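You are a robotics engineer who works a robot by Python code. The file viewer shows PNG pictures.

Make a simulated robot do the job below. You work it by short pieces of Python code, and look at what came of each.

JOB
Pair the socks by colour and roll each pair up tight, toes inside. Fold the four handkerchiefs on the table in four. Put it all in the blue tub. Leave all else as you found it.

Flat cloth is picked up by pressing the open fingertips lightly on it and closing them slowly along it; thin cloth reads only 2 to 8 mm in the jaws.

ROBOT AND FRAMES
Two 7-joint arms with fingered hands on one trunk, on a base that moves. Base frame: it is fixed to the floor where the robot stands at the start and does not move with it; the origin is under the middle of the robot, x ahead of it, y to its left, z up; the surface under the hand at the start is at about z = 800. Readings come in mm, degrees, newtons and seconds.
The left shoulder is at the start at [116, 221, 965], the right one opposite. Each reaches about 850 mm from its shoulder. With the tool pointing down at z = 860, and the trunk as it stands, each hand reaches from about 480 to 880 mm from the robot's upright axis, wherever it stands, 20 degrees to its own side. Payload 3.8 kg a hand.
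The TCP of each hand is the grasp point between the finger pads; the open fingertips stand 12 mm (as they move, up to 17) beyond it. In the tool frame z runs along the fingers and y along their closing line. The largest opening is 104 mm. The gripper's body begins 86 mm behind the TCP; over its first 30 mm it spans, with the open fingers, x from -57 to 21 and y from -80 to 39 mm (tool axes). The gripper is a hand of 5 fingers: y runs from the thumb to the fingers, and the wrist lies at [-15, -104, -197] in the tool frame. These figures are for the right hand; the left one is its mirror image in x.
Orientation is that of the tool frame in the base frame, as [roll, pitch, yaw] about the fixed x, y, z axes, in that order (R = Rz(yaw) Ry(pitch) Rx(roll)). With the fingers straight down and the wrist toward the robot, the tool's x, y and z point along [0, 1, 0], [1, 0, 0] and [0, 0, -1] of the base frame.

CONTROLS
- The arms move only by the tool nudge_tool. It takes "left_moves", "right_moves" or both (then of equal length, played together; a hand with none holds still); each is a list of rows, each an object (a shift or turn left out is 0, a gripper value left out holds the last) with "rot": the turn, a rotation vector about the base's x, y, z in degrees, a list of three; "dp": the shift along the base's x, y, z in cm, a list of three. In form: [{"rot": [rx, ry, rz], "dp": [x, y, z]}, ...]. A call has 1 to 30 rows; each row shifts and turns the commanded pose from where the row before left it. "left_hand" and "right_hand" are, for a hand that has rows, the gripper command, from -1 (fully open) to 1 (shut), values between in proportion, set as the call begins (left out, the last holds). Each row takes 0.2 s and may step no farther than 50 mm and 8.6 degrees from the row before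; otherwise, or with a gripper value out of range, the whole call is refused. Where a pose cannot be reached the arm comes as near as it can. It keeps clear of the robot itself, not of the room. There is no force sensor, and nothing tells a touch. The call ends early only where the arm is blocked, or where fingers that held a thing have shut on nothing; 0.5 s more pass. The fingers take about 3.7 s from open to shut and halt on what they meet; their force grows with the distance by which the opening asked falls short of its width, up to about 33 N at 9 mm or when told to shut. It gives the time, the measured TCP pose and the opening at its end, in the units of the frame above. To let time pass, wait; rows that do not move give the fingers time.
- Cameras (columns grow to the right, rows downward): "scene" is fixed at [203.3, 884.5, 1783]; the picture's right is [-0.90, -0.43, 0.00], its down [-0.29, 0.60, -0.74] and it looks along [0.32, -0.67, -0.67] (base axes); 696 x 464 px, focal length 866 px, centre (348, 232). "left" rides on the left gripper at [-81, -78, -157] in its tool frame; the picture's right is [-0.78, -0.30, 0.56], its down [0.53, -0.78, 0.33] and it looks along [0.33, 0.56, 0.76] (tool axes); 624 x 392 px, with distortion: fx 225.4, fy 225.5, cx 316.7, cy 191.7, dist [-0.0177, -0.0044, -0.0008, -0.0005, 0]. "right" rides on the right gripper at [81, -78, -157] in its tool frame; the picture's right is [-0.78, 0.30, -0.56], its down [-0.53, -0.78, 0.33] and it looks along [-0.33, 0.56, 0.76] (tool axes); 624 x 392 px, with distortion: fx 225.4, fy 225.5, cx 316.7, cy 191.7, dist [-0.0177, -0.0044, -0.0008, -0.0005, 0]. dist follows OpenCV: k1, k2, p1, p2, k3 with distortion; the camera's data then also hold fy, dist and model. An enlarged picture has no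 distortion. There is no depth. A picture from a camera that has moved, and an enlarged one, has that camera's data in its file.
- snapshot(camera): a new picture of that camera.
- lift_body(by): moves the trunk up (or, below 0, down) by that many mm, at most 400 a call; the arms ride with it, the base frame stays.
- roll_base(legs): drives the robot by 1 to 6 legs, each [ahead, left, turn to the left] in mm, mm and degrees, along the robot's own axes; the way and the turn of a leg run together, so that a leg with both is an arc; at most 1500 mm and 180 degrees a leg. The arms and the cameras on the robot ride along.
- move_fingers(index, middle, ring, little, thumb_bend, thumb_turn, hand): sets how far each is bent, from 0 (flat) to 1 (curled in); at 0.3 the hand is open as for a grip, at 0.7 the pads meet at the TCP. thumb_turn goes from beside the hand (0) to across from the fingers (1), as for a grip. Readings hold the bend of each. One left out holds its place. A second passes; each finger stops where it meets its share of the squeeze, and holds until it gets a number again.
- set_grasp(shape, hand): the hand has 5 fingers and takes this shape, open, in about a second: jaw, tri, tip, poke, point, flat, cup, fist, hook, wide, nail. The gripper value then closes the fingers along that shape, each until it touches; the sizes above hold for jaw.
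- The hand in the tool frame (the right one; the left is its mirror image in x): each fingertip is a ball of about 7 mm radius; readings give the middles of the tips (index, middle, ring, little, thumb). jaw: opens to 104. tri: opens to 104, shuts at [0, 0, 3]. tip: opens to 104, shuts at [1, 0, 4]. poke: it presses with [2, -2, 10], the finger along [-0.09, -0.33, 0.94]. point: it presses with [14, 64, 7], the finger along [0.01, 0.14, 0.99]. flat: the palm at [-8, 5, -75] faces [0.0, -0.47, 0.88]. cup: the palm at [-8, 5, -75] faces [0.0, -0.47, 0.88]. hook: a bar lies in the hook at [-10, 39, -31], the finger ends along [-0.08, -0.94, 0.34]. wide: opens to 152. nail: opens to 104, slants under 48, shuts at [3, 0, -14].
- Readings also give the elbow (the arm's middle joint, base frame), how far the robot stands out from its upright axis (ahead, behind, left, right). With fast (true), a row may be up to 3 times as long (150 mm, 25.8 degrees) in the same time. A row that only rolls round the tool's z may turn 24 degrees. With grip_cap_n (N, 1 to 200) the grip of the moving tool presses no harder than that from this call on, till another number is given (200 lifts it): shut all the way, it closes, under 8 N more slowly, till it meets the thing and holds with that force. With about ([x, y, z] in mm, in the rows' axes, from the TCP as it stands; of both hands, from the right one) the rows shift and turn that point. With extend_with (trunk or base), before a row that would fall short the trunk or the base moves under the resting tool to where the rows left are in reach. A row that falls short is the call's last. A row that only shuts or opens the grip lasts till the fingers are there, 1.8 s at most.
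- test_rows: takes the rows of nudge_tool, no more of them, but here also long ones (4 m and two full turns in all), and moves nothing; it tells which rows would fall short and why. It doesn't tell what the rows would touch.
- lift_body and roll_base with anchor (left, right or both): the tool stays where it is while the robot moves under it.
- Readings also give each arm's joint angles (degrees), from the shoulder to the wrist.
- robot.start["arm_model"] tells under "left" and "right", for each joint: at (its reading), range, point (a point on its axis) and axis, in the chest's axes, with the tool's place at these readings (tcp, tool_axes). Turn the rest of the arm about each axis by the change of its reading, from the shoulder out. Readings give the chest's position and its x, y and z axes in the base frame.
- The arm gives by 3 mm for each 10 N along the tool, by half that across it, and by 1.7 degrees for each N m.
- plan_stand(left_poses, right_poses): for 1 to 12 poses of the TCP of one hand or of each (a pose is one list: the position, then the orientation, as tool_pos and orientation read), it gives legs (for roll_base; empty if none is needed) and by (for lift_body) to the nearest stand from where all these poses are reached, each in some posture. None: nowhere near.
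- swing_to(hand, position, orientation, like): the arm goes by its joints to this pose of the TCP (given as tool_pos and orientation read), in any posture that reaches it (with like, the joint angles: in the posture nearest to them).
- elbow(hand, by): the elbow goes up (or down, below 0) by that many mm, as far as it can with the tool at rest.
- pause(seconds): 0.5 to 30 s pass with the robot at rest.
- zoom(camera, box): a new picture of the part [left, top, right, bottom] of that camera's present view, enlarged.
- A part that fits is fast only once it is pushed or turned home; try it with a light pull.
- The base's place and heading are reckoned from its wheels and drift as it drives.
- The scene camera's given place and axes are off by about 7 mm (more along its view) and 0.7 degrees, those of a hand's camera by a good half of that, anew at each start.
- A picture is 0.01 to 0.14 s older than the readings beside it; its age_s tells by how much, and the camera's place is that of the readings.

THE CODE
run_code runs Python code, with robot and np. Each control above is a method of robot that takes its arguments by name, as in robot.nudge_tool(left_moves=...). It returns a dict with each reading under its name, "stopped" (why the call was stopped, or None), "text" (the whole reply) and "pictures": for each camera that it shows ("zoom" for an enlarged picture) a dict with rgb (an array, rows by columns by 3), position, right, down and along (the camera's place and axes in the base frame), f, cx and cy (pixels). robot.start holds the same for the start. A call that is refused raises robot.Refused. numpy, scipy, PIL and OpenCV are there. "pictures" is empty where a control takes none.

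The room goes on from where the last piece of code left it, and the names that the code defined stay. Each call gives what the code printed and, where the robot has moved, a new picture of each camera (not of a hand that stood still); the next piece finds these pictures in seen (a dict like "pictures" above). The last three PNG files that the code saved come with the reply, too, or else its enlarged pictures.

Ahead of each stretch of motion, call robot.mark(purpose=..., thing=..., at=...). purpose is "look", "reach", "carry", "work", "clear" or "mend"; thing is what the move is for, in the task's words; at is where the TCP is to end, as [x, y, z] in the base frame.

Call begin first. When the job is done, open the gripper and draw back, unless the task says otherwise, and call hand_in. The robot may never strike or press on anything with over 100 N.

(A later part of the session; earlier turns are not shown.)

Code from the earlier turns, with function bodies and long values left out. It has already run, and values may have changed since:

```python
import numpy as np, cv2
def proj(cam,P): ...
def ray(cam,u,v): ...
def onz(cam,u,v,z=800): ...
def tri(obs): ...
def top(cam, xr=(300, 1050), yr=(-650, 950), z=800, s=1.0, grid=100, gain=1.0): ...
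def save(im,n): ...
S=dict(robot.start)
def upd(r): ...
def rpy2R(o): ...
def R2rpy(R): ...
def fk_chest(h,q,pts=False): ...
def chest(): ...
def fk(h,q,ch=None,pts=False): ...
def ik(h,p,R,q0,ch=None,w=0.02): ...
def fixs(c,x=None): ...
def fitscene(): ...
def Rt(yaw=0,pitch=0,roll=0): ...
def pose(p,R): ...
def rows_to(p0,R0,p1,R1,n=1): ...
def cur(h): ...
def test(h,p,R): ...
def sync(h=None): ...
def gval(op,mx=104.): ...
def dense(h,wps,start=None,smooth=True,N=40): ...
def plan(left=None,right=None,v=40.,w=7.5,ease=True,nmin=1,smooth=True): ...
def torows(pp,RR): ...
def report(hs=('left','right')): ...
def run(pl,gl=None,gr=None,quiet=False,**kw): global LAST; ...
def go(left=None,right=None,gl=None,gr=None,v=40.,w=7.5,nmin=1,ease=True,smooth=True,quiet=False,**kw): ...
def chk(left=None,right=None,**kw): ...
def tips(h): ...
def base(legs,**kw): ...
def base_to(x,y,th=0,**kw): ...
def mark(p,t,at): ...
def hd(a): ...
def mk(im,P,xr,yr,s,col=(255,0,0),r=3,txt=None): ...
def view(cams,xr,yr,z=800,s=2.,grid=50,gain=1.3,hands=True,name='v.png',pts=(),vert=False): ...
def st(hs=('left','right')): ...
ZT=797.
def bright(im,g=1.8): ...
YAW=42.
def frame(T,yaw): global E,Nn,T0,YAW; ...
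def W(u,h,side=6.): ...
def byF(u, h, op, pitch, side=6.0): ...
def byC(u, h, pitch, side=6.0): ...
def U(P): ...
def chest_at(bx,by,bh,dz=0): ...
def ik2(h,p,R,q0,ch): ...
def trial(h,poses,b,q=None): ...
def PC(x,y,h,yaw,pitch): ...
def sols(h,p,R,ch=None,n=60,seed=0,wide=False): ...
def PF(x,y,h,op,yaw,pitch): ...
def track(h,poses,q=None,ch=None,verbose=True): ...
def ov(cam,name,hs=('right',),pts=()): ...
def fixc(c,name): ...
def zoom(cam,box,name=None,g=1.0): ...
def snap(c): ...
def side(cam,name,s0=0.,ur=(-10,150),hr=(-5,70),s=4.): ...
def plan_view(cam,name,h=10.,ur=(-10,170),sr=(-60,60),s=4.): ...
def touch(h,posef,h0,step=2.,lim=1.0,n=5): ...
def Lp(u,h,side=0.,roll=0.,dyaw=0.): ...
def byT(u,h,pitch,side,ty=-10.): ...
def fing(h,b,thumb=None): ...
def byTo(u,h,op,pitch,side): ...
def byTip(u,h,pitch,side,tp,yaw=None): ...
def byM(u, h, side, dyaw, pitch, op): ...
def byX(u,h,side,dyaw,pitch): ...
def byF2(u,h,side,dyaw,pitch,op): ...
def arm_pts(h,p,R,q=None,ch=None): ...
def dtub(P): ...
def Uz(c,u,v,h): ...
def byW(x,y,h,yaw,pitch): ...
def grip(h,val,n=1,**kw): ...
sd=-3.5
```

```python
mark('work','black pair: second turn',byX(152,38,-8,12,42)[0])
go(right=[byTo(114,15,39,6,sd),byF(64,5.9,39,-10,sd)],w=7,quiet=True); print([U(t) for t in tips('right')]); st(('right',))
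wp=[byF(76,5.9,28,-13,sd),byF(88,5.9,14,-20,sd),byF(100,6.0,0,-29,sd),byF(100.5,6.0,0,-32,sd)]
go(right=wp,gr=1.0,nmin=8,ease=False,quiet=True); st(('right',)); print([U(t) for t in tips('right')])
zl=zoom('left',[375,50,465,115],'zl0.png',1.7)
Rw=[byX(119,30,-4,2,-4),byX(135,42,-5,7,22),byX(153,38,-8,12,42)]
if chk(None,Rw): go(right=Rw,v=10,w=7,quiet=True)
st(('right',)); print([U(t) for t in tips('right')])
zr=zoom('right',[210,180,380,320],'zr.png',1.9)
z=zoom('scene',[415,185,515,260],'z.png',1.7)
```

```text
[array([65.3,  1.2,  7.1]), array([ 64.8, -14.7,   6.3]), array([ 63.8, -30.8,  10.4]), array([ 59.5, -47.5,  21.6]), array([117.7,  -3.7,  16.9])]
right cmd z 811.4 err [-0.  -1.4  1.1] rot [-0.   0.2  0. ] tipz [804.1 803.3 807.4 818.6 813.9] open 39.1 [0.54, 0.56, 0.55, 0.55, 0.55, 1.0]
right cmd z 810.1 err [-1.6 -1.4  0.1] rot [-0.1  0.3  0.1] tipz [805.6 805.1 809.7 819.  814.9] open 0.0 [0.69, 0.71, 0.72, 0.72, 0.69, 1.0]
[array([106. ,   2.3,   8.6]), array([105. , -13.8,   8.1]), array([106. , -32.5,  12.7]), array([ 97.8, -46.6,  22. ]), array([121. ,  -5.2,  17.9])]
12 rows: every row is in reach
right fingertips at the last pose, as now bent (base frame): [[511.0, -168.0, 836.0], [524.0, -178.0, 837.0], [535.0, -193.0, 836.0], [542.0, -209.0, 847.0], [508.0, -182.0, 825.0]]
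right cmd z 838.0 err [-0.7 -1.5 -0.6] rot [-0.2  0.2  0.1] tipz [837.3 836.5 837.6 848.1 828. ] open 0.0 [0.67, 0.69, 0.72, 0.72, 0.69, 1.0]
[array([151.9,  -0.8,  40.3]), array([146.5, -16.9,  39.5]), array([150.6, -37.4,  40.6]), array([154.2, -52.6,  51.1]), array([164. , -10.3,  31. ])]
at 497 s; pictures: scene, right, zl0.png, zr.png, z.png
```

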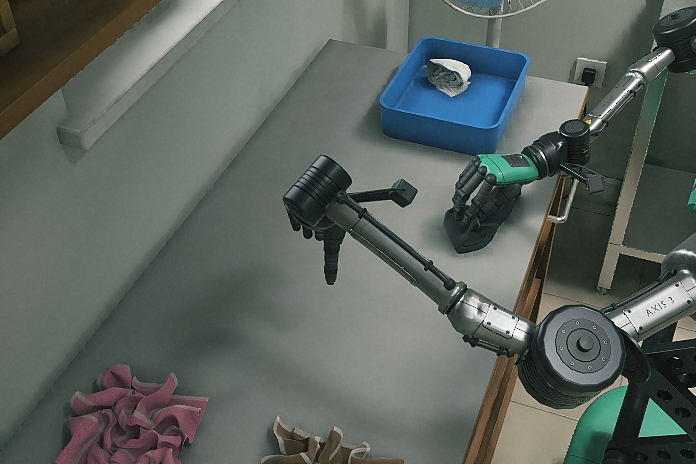

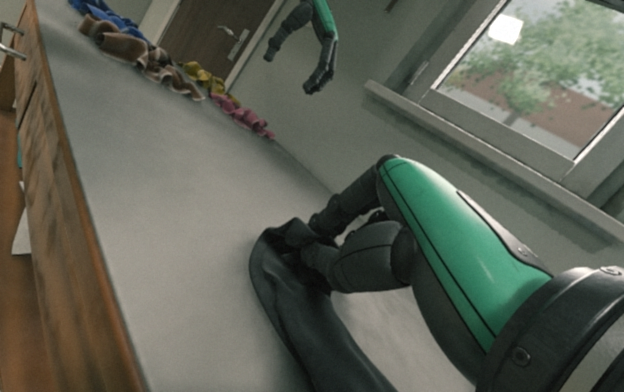

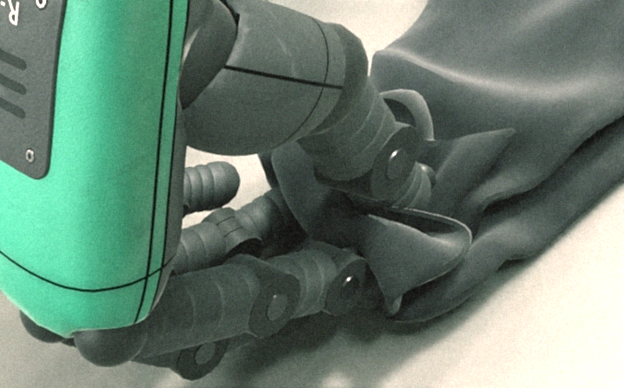

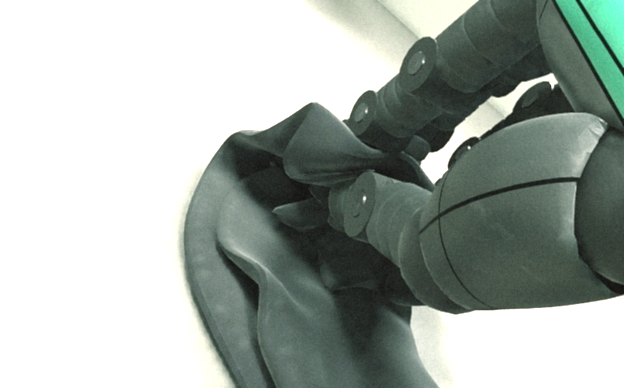

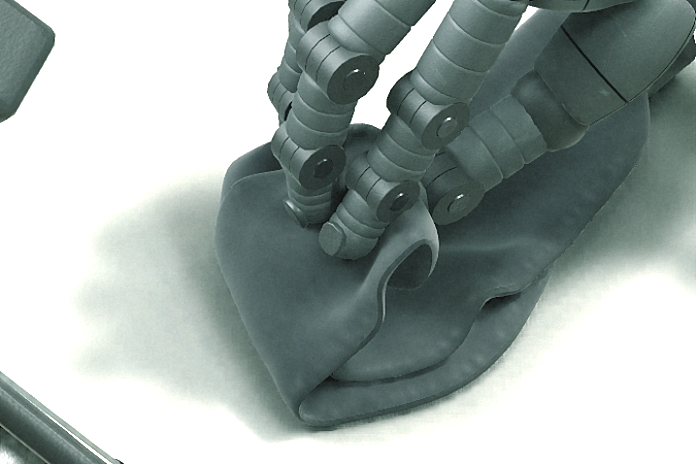

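```python
pc=W(153,0,-8); frame(pc[:2],50.); sd=0.
mark('work','black pair: lay the second turn down',byF(-4,20,30,-18,sd)[0])
go(right=[byF(-2,35,0,26,sd),byF(-2,31,0,12,sd)],v=8,w=7,quiet=True)
go(right=[byF(-3,25,14,-8,sd),byF(-4,21,26,-16,sd),byF(-4,20,32,-19,sd)],gr=gval(33),nmin=6,ease=False,quiet=True); print([U(t) for t in tips('right')])
z=zoom('scene',[415,185,515,260],'z0.png',1.7)
go(right=[byF(-5,36,32,-21,sd)],v=5,quiet=True); print([U(t) for t in tips('right')])
z=zoom('scene',[415,185,515,260],'z.png',1.7)
zr=zoom('right',[220,160,380,310],'zr.png',2.0)
```

```text
[array([-2.9,  6. , 19.3]), array([ -3.5, -10.8,  19.7]), array([ -4.9, -27.3,  22. ]), array([-11. , -42.6,  34.4]), array([41.1, -0.2, 35.6])]
[array([-3.5,  6.1, 35.4]), array([ -4.1, -10.7,  35.8]), array([ -5.6, -27.2,  38.1]), array([-12.1, -42.5,  50.2]), array([40. , -0.2, 53.1])]
at 503 s; pictures: scene, right, z0.png, z.png, zr.png
```

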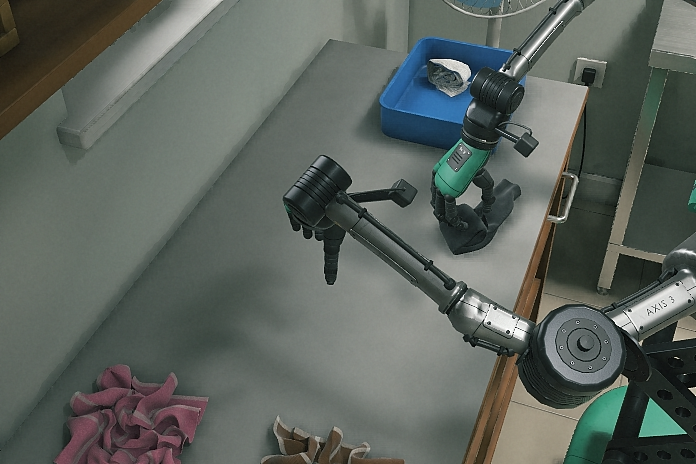

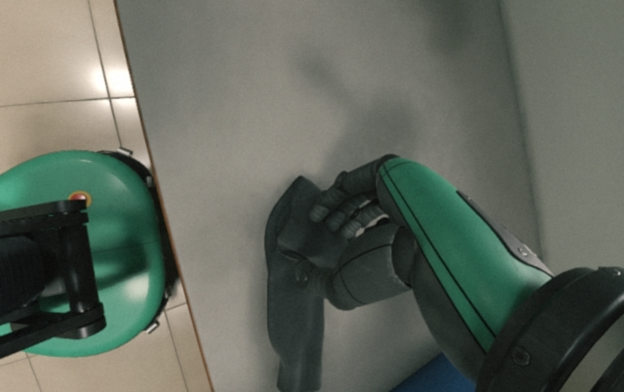

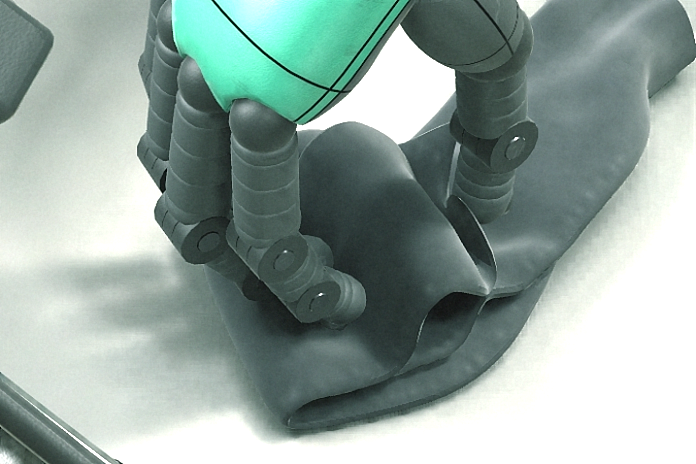

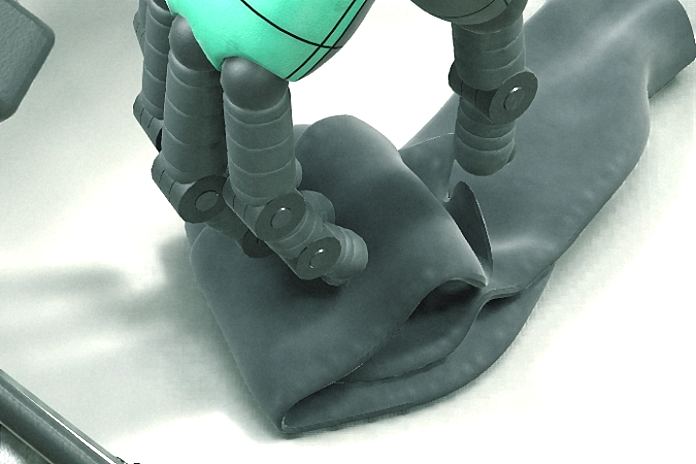

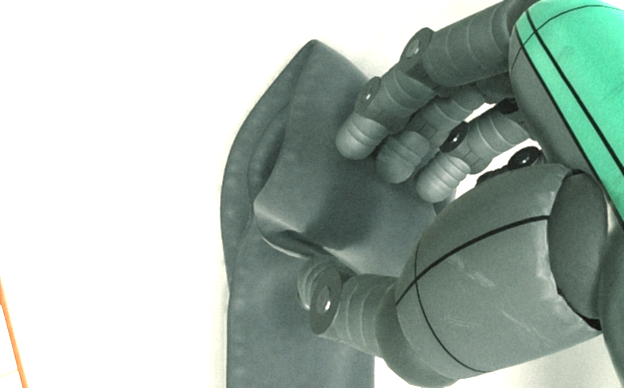

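```python
zr=zoom('right',[220,150,390,392],'zr.png',2.0)
xr,yr=(440,590),(-345,-105)
a=top(zr,xr,yr,806,3.5,20,2.0); b=top(zr,xr,yr,826,3.5,20,2.0)
for im in (a,b):
    for T in tips('right'): mk(im,T,xr,yr,3.5,r=24)
save(np.concatenate([a,b],0),'v.png')
T=tips('right'); off=T[0]-onz(z,340,258,T[0][2]); print(off)
for p,h in [((285,428),6),((188,228),14),((487,283),24),((345,120),34),((460,185),34),((548,275),5)]: print(p,np.round(onz(z,*p,ZT+h)+off))
```

```text
[-1.08721764 -5.88915358  0.        ]
(285, 428) [ 512. -128.  803.]
(188, 228) [ 562. -183.  811.]
(487, 283) [ 478. -186.  821.]
(345, 120) [ 532. -222.  831.]
(460, 185) [ 494. -209.  831.]
(548, 275) [ 469. -217.  802.]
at 503 s; pictures: zr.png, v.png
```

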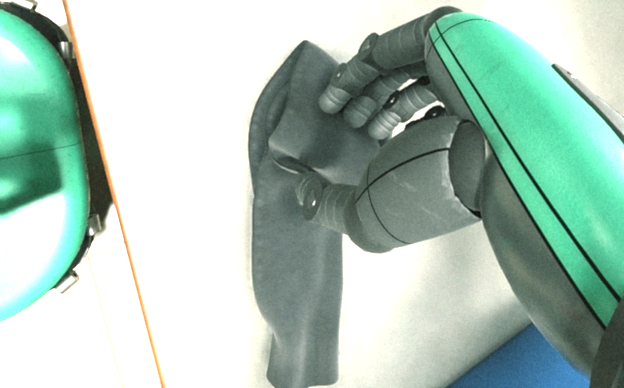

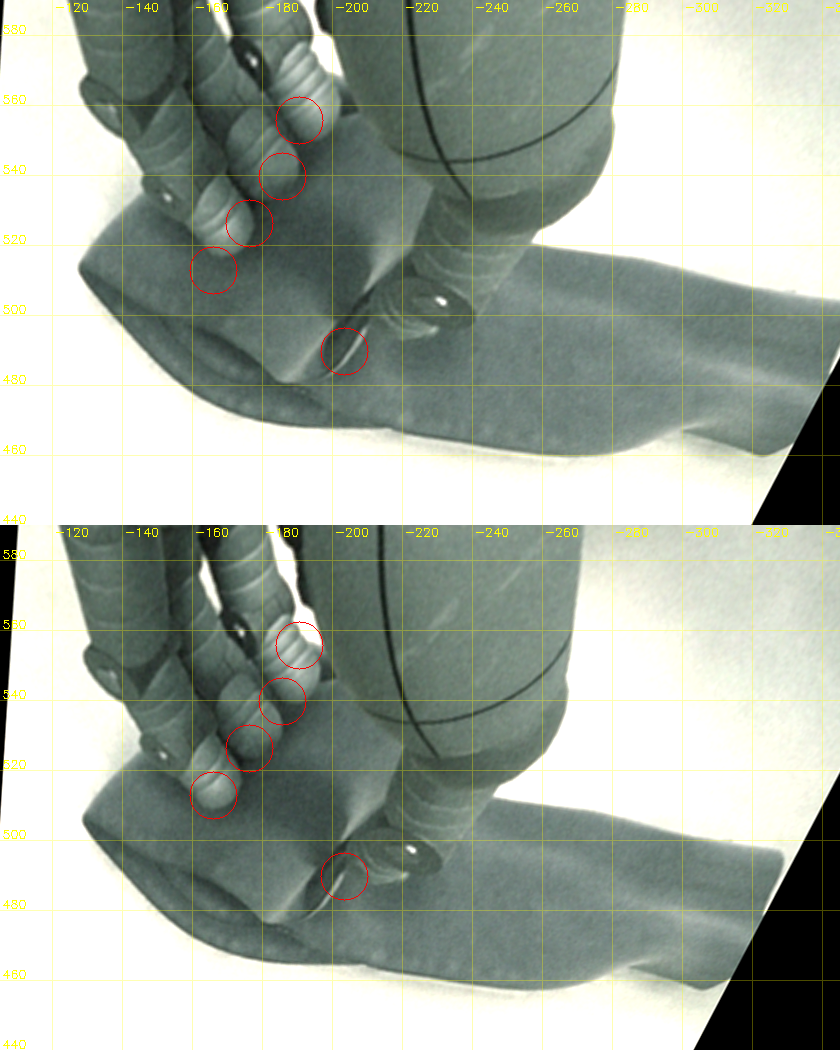

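```python
frame([513,-186],52.); sd=0.
mark('work','black pair: third turn',byX(8,36,0,16,20)[0])
go(right=[byF(-24,47,40,-14,sd),byF(-48,44,46,-10,sd)],gr=gval(47),v=9,quiet=True); print([U(t) for t in tips('right')])
z=zoom('scene',[415,175,525,260],'z0.png',1.7)
go(right=[byF(-52,20,46,-12,sd),byF(-57,6.2,46,-13,sd)],v=10,quiet=True); print([U(t) for t in tips('right')]); st(('right',))
zr=zoom('right',[220,150,390,320],'zr.png',2.0)
z=zoom('scene',[415,175,525,260],'z.png',1.7)
```

```text
[array([-46.8,   5.3,  43.6]), array([-48. , -11. ,  43.1]), array([-48.7, -27.7,  46.5]), array([-52.2, -42.5,  58.8]), array([13.2, -0.2, 55.8])]
[array([-55.9,   5.1,   6.9]), array([-57.2, -11.2,   6.5]), array([-58. , -27.9,   9.9]), array([-62.1, -42.7,  22.1]), array([ 3.8, -1.5, 21.9])]
right cmd z 813.8 err [-0.3 -1.2  0.7] rot [ 0.1 -0.2  0.1] tipz [803.9 803.5 806.9 819.1 818.9] open 45.0 [0.53, 0.52, 0.52, 0.52, 0.52, 1.0]
at 506 s; pictures: scene, right, z0.png, zr.png, z.png
```

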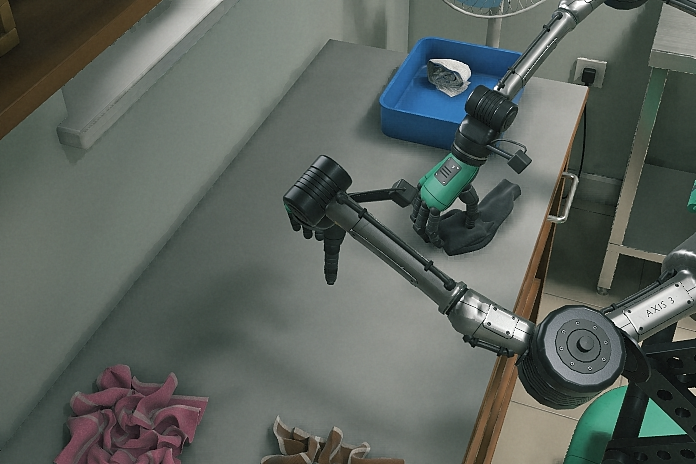

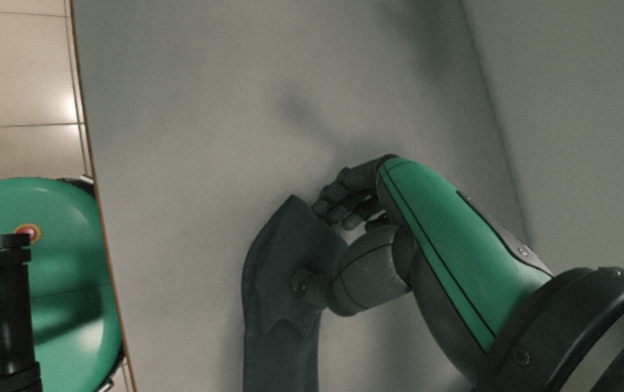

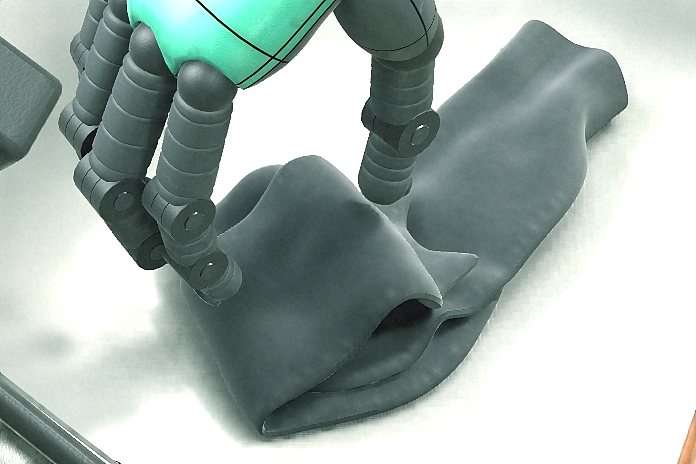

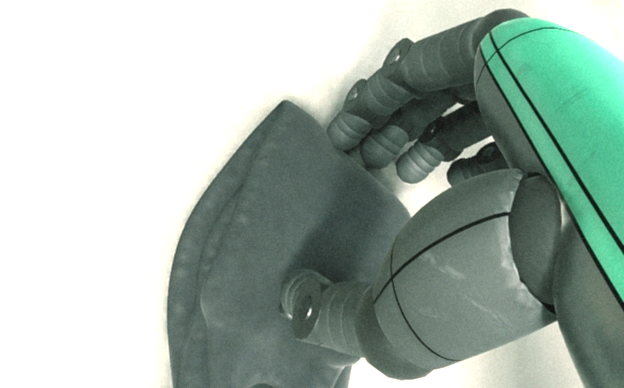

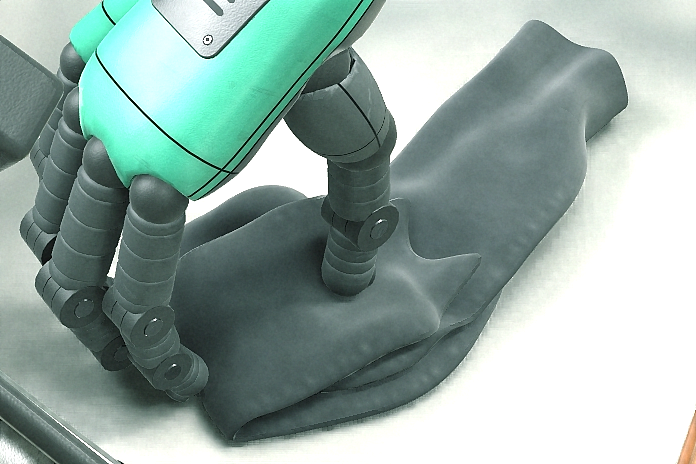

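```python
frame([631,-72],38.)
zr=zoom('right',[215,170,385,370],'zr.png',2.1)
plan_view({**zr,'rgb':bright(zr['rgb'],2.1)},'pv.png',h=20,ur=(90,240),sr=(-80,45),s=5)
print([U(t) for t in tips('right')])
T=tips('right'); off=T[4]-onz(z,349,272,T[4][2]); print(off)
for p,h in [((480,255),22),((408,200),24),((440,256),20),((232,438),6),((435,335),20),((270,187),22)]: print(p,U(onz(z,*p,ZT+h)+off))
z2=zoom('scene',[445,205,505,255],'z2.png',2.0)
```

```text
[array([110.1,   1.3,   6.9]), array([105. , -14.2,   6.5]), array([100.2, -30.2,   9.9]), array([ 92.6, -43.6,  22.1]), array([166.5, -19.6,  21.9])]
[ 1.65483348 -6.01019292  0.        ]
(480, 255) [208.2 -18.2  22. ]
(408, 200) [194.  -45.5  24. ]
(440, 256) [197.  -22.5  20. ]
(232, 438) [115.9  27.7   6. ]
(435, 335) [183.8  11.6  20. ]
(270, 187) [154.9 -63.1  22. ]
at 506 s; pictures: zr.png, pv.png, z2.png
```

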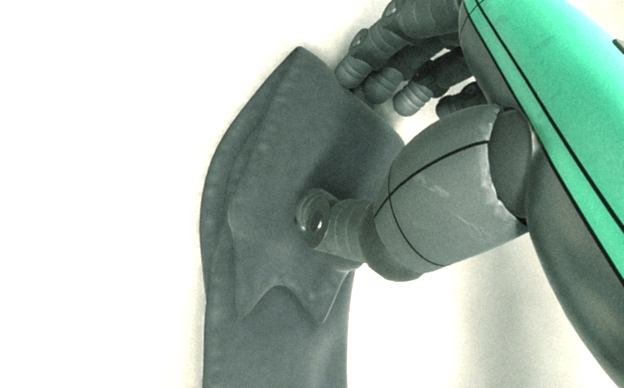

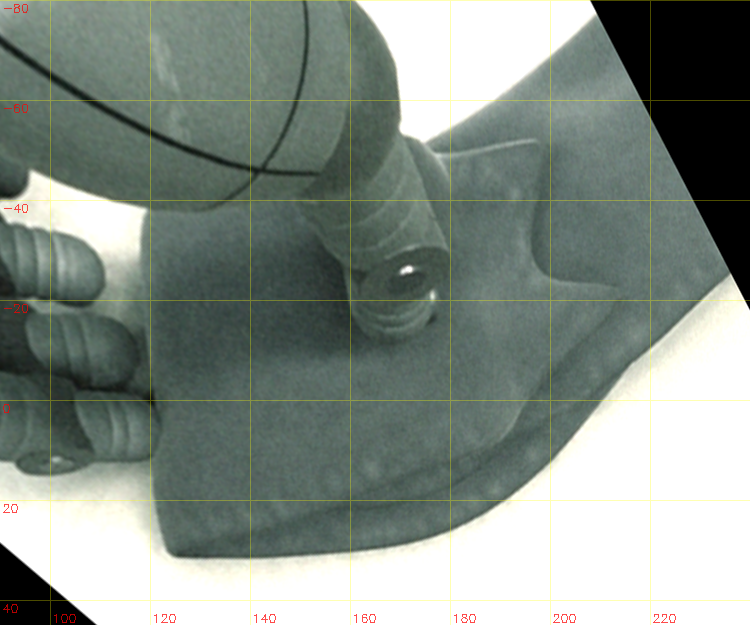

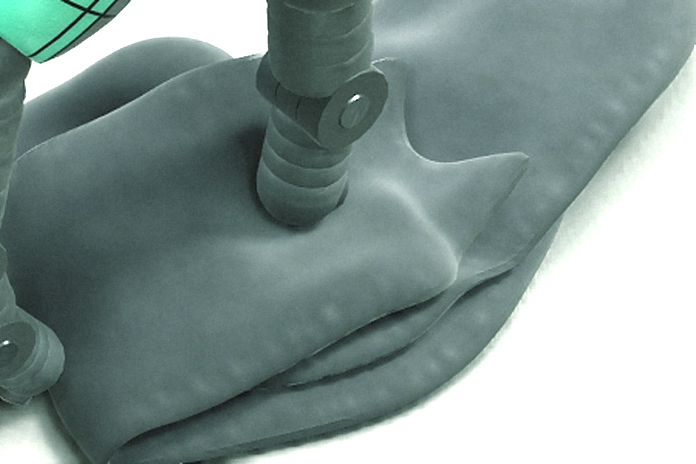

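```python
def byTw(u,h,side,dyaw,pitch,op):
    R=Rt(YAW+dyaw,pitch); return (W(u,h,side)-R@np.array([0,-(op/2+8),2.]),R)
mark('mend','black pair: shorten the lower flap',byTw(107,18,-6,0,10,40)[0])
go(right=[byTw(170,40,-19,14,-2,45),byTw(188,38,-26,16,8,45),byTw(188,21,-27,16,10,45)],v=9,quiet=True); print([U(t) for t in tips('right')])
z=zoom('scene',[415,175,525,260],'z0.png',1.7)
go(right=[byTw(165,26,-20,12,10,45),byTw(138,26,-11,6,10,45),byTw(112,20,-5,0,10,45)],v=9,quiet=True); print([U(t) for t in tips('right')]); st(('right',))
zr=zoom('right',[215,170,385,370],'zr.png',2.1)
z=zoom('scene',[395,185,505,270],'z.png',1.7)
```

```text
[array([133.4,  -6.3,  29.5]), array([127.6, -21.6,  29.5]), array([123.6, -37.8,  32.9]), array([120.4, -52.3,  45.5]), array([190.1, -29.3,  20.1])]
[array([53.1, -0.6, 28.3]), array([ 51.7, -16.9,  28.3]), array([ 52.3, -33.6,  31.7]), array([ 53.1, -48.4,  44.5]), array([113.6,  -6.5,  19.6])]
right cmd z 824.3 err [-0.  -1.7 -0.2] rot [0.  0.1 0.3] tipz [825.3 825.3 828.7 841.5 816.6] open 47.8 [0.52, 0.52, 0.52, 0.52, 0.5, 1.0]
at 511 s; pictures: scene, right, z0.png, zr.png, z.png
```

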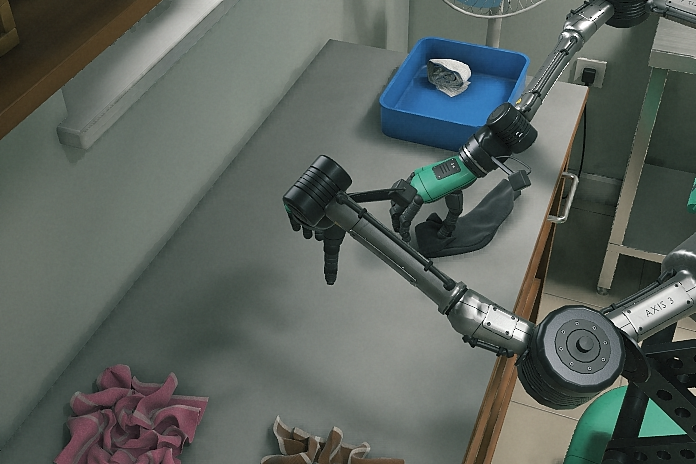

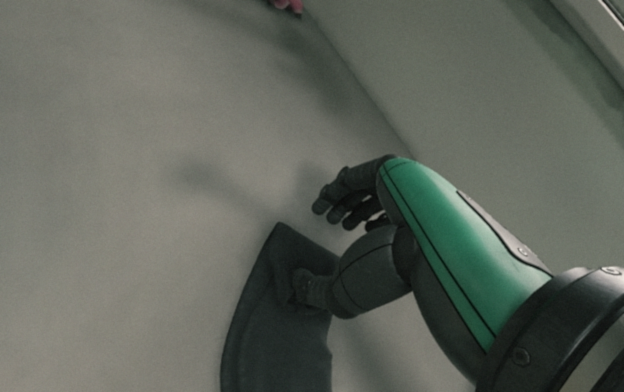

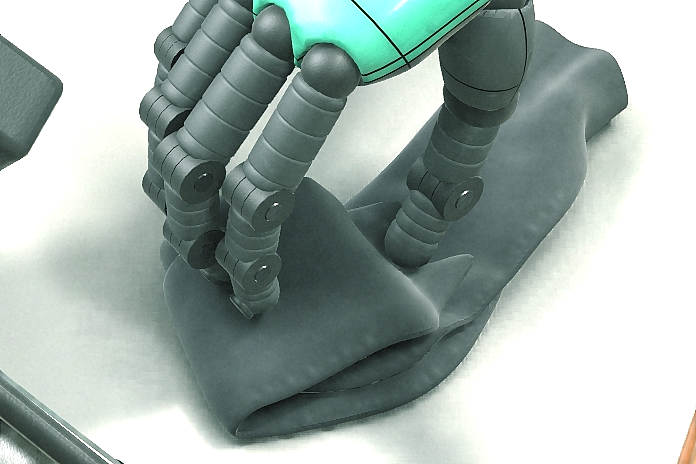

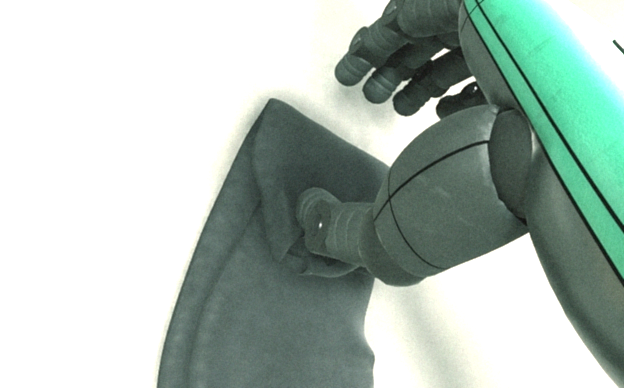

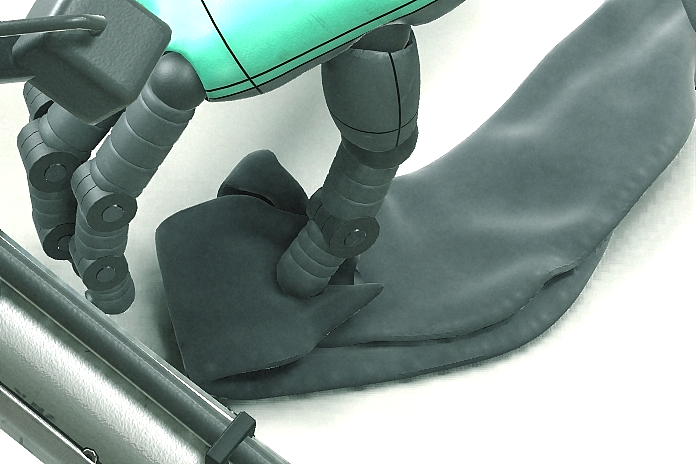

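```python
zr=zoom('right',[250,200,370,330],'zr.png',2.4)
plan_view({**zr,'rgb':bright(zr['rgb'],2.3)},'pv.png',h=14,ur=(50,170),sr=(-60,45),s=6)
zl=zoom('left',[365,60,455,125],'zl.png',1.8)
T=tips('right'); off=T[4]-onz(z,302,274,T[4][2]); print(off)
for p,h in [((383,286),22),((158,226),12),((190,378),8),((258,151),25),((219,190),12),((305,190),20)]: print(p,U(onz(z,*p,ZT+h)+off))
```

```text
[ 0.70852125 -5.33155586  0.        ]
(383, 286) [135.    6.5  22. ]
(158, 226) [ 79.4 -45.3  12. ]
(190, 378) [71.9 18.7  8. ]
(258, 151) [114.6 -58.3  25. ]
(219, 190) [102.4 -57.4  12. ]
(305, 190) [125.5 -42.9  20. ]
at 511 s; pictures: zr.png, pv.png, zl.png
```

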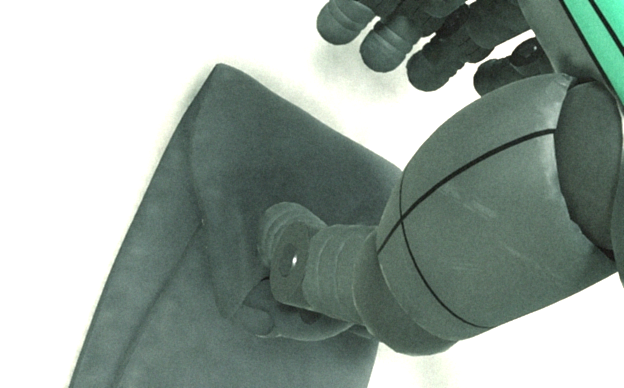

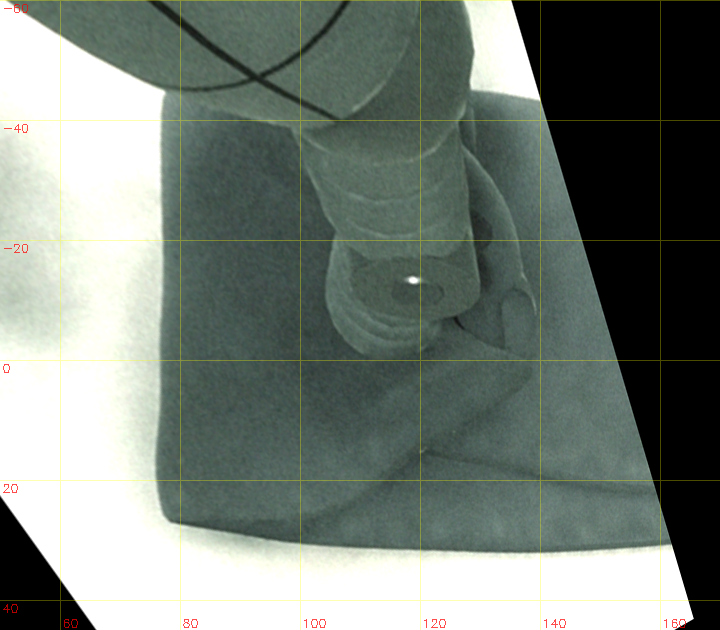

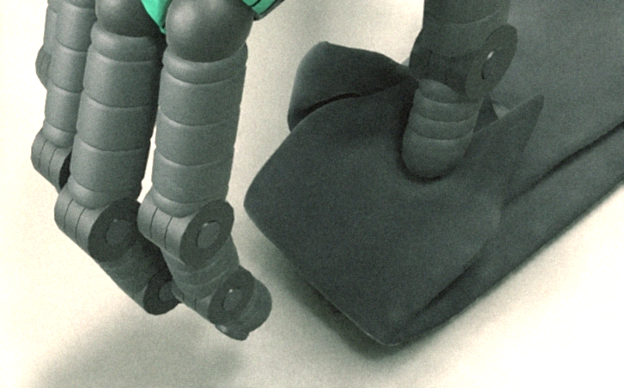

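```python
sd=-5.
mark('work','black pair: second turn',byX(136,37,-7,4,42)[0])
go(right=[byTw(96,18,-5,0,8,45),byF(37,6.2,45,-9,sd)],v=8,w=7,quiet=True); print([U(t) for t in tips('right')]); st(('right',))
zl=zoom('left',[355,65,445,130],'zl0.png',1.8)
wp=[byF(51,6.1,31,-12,sd),byF(66,6.1,15,-19,sd),byF(80,6.1,0,-28,sd),byF(80.5,6.1,0,-32,sd)]
go(right=wp,gr=1.0,nmin=9,ease=False,quiet=True); st(('right',)); print([U(t) for t in tips('right')])
zl=zoom('left',[360,60,450,125],'zl.png',1.8)
zr=zoom('right',[240,180,380,310],'zr.png',2.2)
```

```text
[array([37.2, -0.7,  6.7]), array([ 36. , -17. ,   6.3]), array([ 35.6, -33.7,   9.8]), array([ 32.4, -48.5,  22.2]), array([98.6, -5.4, 16.7])]
right cmd z 811.8 err [ 0.1 -1.4  0.5] rot [-0.  -0.1 -0.2] tipz [803.7 803.3 806.8 819.2 813.7] open 47.2 [0.52, 0.52, 0.52, 0.52, 0.52, 1.0]
right cmd z 810.2 err [0.5 0.8 2.7] rot [ 0.5 -0.1 -0.2] tipz [804.2 805.3 813.  821.7 812.6] open 0.0 [0.68, 0.7, 0.72, 0.72, 0.32, 1.0]
[array([77.6,  1.1,  7.2]), array([ 82.9, -16.4,   8.3]), array([ 83.6, -31.5,  16. ]), array([ 75. , -47.5,  24.7]), array([91.2, -4.7, 15.6])]
at 515 s; pictures: scene, right, zl0.png, zl.png, zr.png
```

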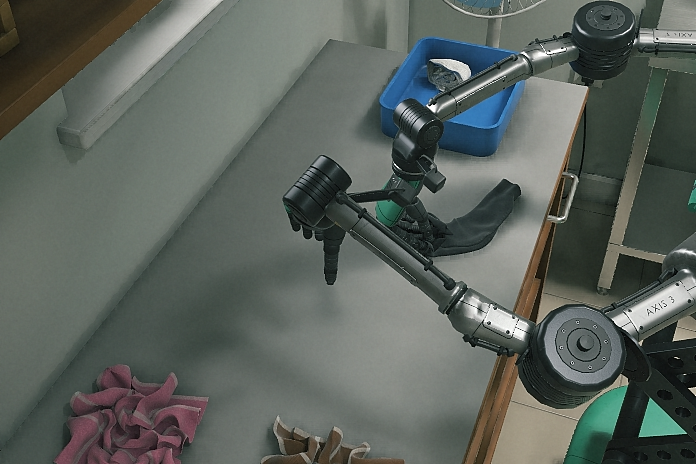

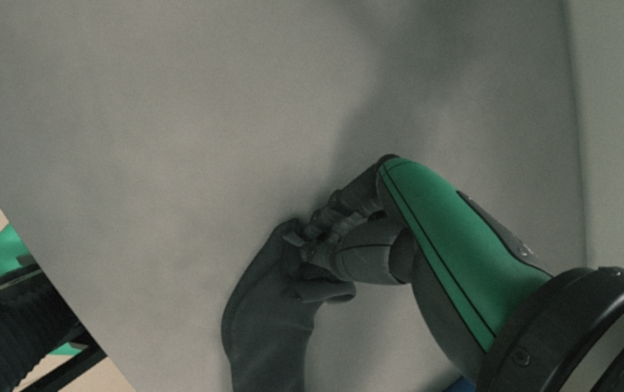

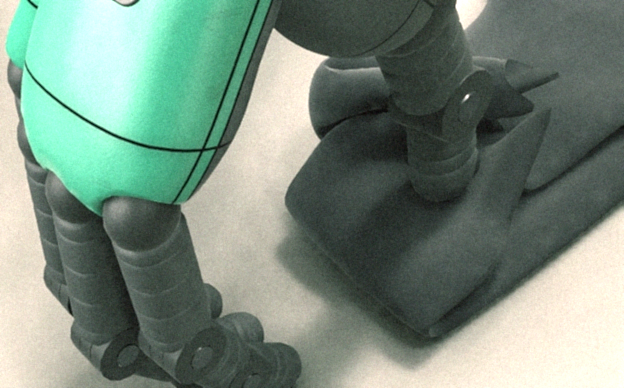

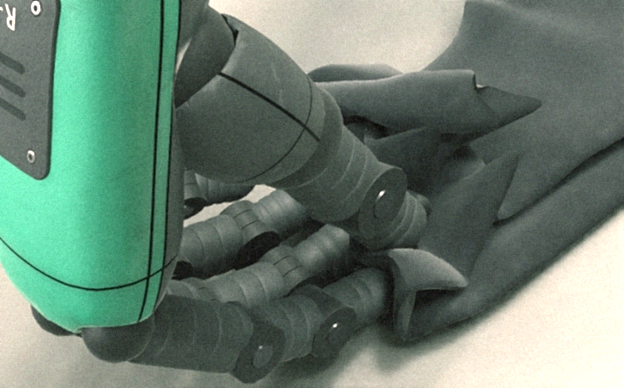

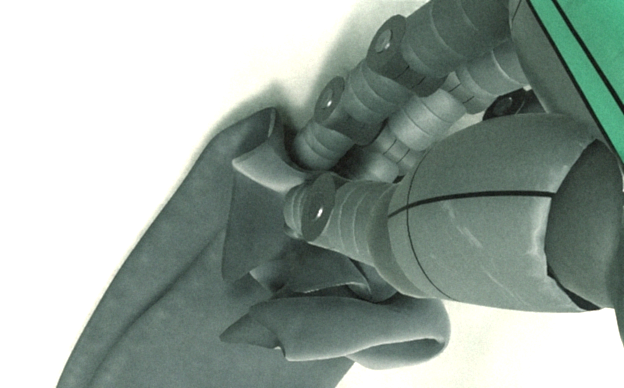

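```python
z=zoom('scene',[395,195,475,265],'z.png',1.9)
zr=zoom('right',[255,205,375,325],'zr.png',2.4)
plan_view({**zr,'rgb':bright(zr['rgb'],2.3)},'pv.png',h=18,ur=(50,170),sr=(-80,45),s=5)
print(S['right_fingertips'],S['right_bend'])
```

```text
[[5.8, 9.6, 4.4], [-11.7, 4.5, 6.1], [-26.8, -0.1, -0.2], [-42.7, 2.6, -12.2], [0.0, -6.4, 4.3]] [0.68, 0.7, 0.72, 0.72, 0.32, 1.0]
at 516 s; pictures: z.png, zr.png, pv.png
```

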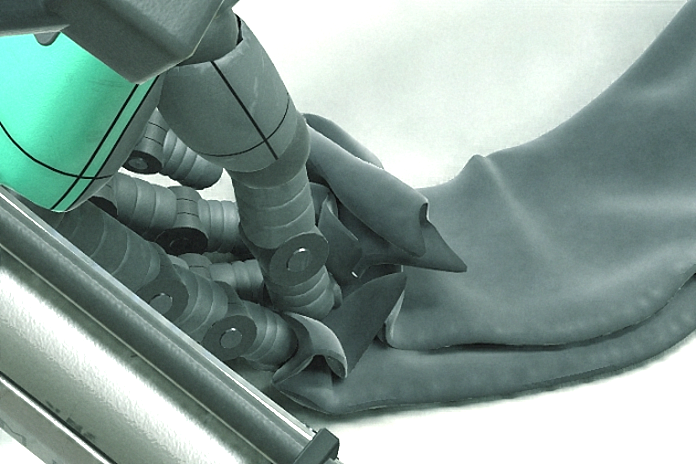

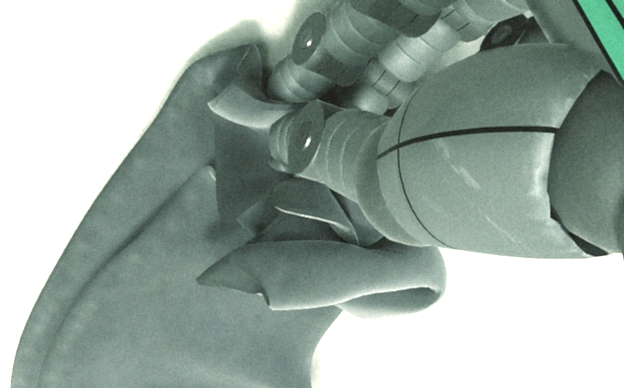

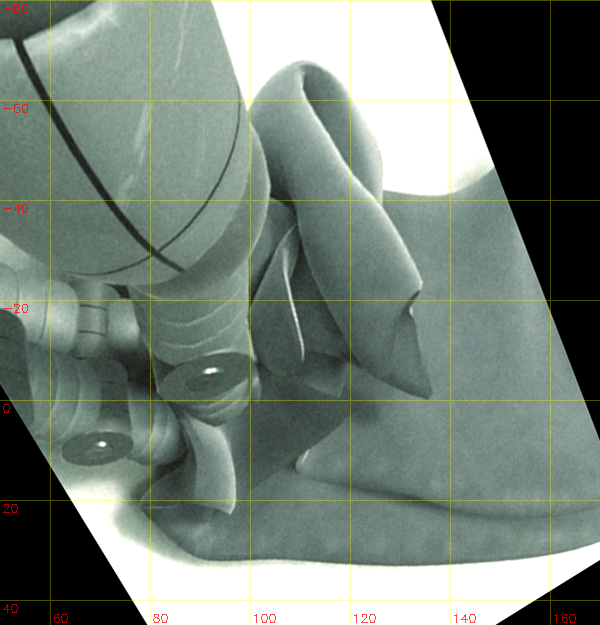

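```python
mark('mend','black pair: lay both toes flat again',byF(60,62,34,-8,sd)[0])
go(right=[byF(70,22,0,-28,sd),byF(48,26,0,-26,sd)],v=9,quiet=True)
go(right=[byF(30,26,16,-22,sd),byF(22,44,34,-16,sd)],gr=gval(35),v=9,nmin=6,quiet=True); print([U(t) for t in tips('right')]); st(('right',))
zr=zoom('right',[200,190,380,370],'zr.png',2.2)
plan_view({**zr,'rgb':bright(zr['rgb'],2.2)},'pv.png',h=15,ur=(-10,170),sr=(-80,45),s=4)
zl=zoom('left',[345,55,455,150],'zl.png',1.8)
```

```text
[array([22.7,  0. , 43.1]), array([ 21.7, -17.3,  43. ]), array([ 21.3, -33.2,  46.8]), array([ 15.2, -49.2,  59.2]), array([71.1, -6.4, 57.5])]
right cmd z 851.5 err [-0.  -1.6 -0.4] rot [ 0.1 -0.2  0.1] tipz [840.1 840.  843.8 856.2 854.5] open 35.3 [0.57, 0.57, 0.56, 0.57, 0.57, 1.0]
at 519 s; pictures: scene, right, zr.png, pv.png, zl.png
```

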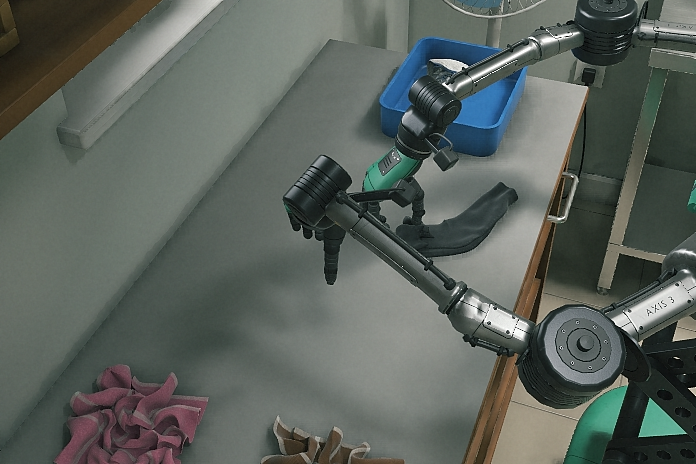

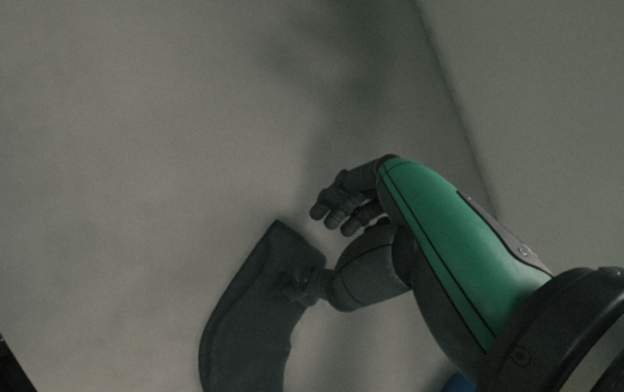

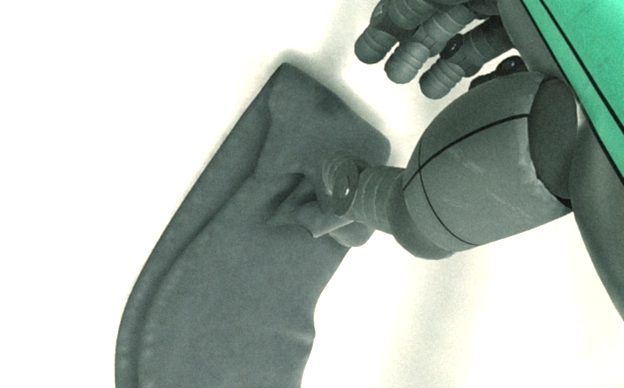

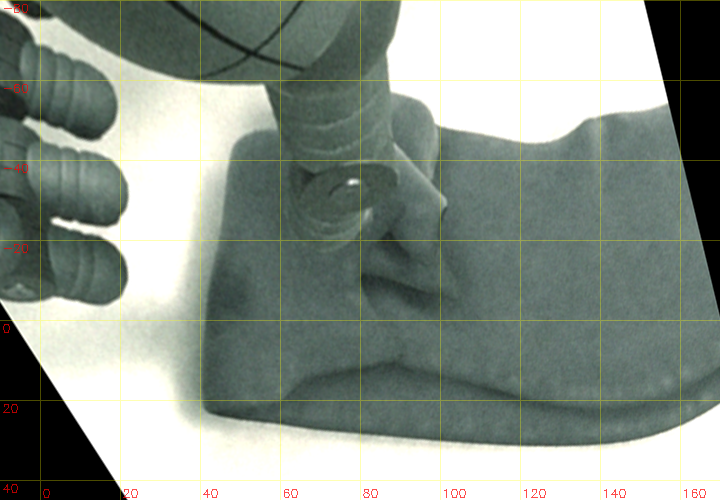

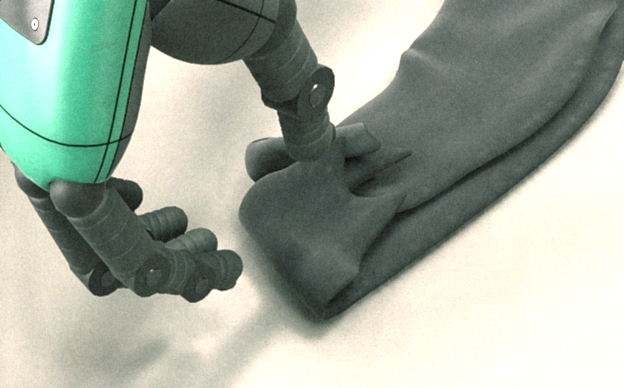

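```python
zl=zoom('left',[380,75,430,120],'zl.png',2.0)
z=zoom('scene',[385,205,455,260],'z.png',2.0)
zr=zoom('right',[255,210,345,320],'zr.png',2.5)
```

```text
at 519 s; pictures: zl.png, z.png, zr.png
```

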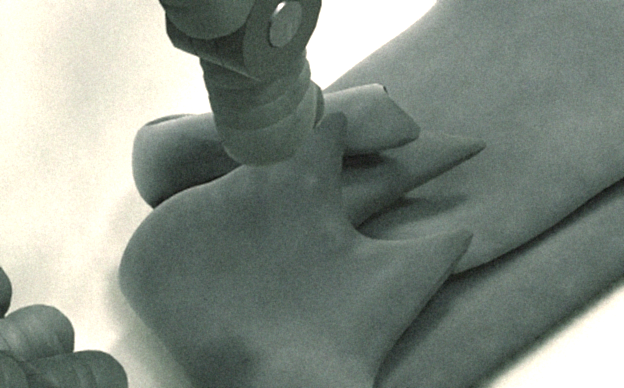

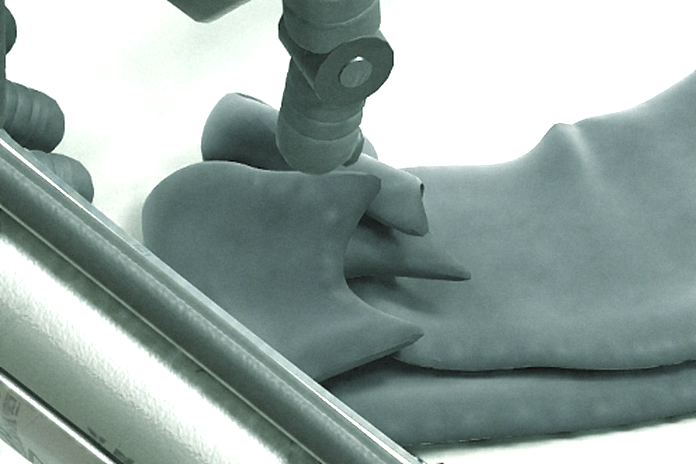

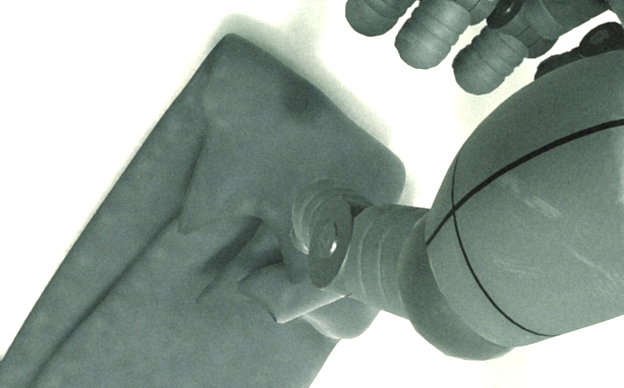

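```python
sd=-8.
mark('work','black pair: second turn',byF(58,6,0,-36,sd)[0])
go(right=[byF(26,24,34,-15,sd),byF(26,6.3,33,-16,sd)],v=12,quiet=True); print([U(t) for t in tips('right')]); st(('right',))
zl=zoom('left',[350,70,440,135],'zl0.png',1.8)
wp=[byF(36,6.2,22,-22,sd),byF(47,6.3,11,-29,sd)]
go(right=wp,gr=gval(12),nmin=5,ease=False,quiet=True); st(('right',)); print([U(t) for t in tips('right')])
zl=zoom('left',[350,70,440,135],'zl.png',1.8)
zr=zoom('right',[240,180,380,310],'zr.png',2.2)
```

```text
[array([26.8, -3. ,  6.6]), array([ 25. , -19.8,   5.6]), array([ 24.6, -35.7,   9.5]), array([ 18.4, -51.7,  21.9]), array([74.4, -8.9, 20.2])]
right cmd z 813.6 err [-0.1 -1.1  0.2] rot [ 0.1 -0.1  0.1] tipz [803.6 802.6 806.5 818.9 817.2] open 35.3 [0.57, 0.57, 0.56, 0.57, 0.57, 1.0]
right cmd z 812.9 err [-0.  -1.3  0. ] rot [ 0.3 -0.2 -0.1] tipz [804.1 805.1 809.  818.5 813.3] open 8.6 [0.67, 0.68, 0.7, 0.7, 0.73, 1.0]
[array([48. , -2.5,  7.1]), array([ 49.7, -19.7,   8.1]), array([ 49.5, -36.1,  12. ]), array([ 42.9, -51.4,  21.5]), array([59.6, -7.3, 16.3])]
at 522 s; pictures: scene, right, zl0.png, zl.png, zr.png
```

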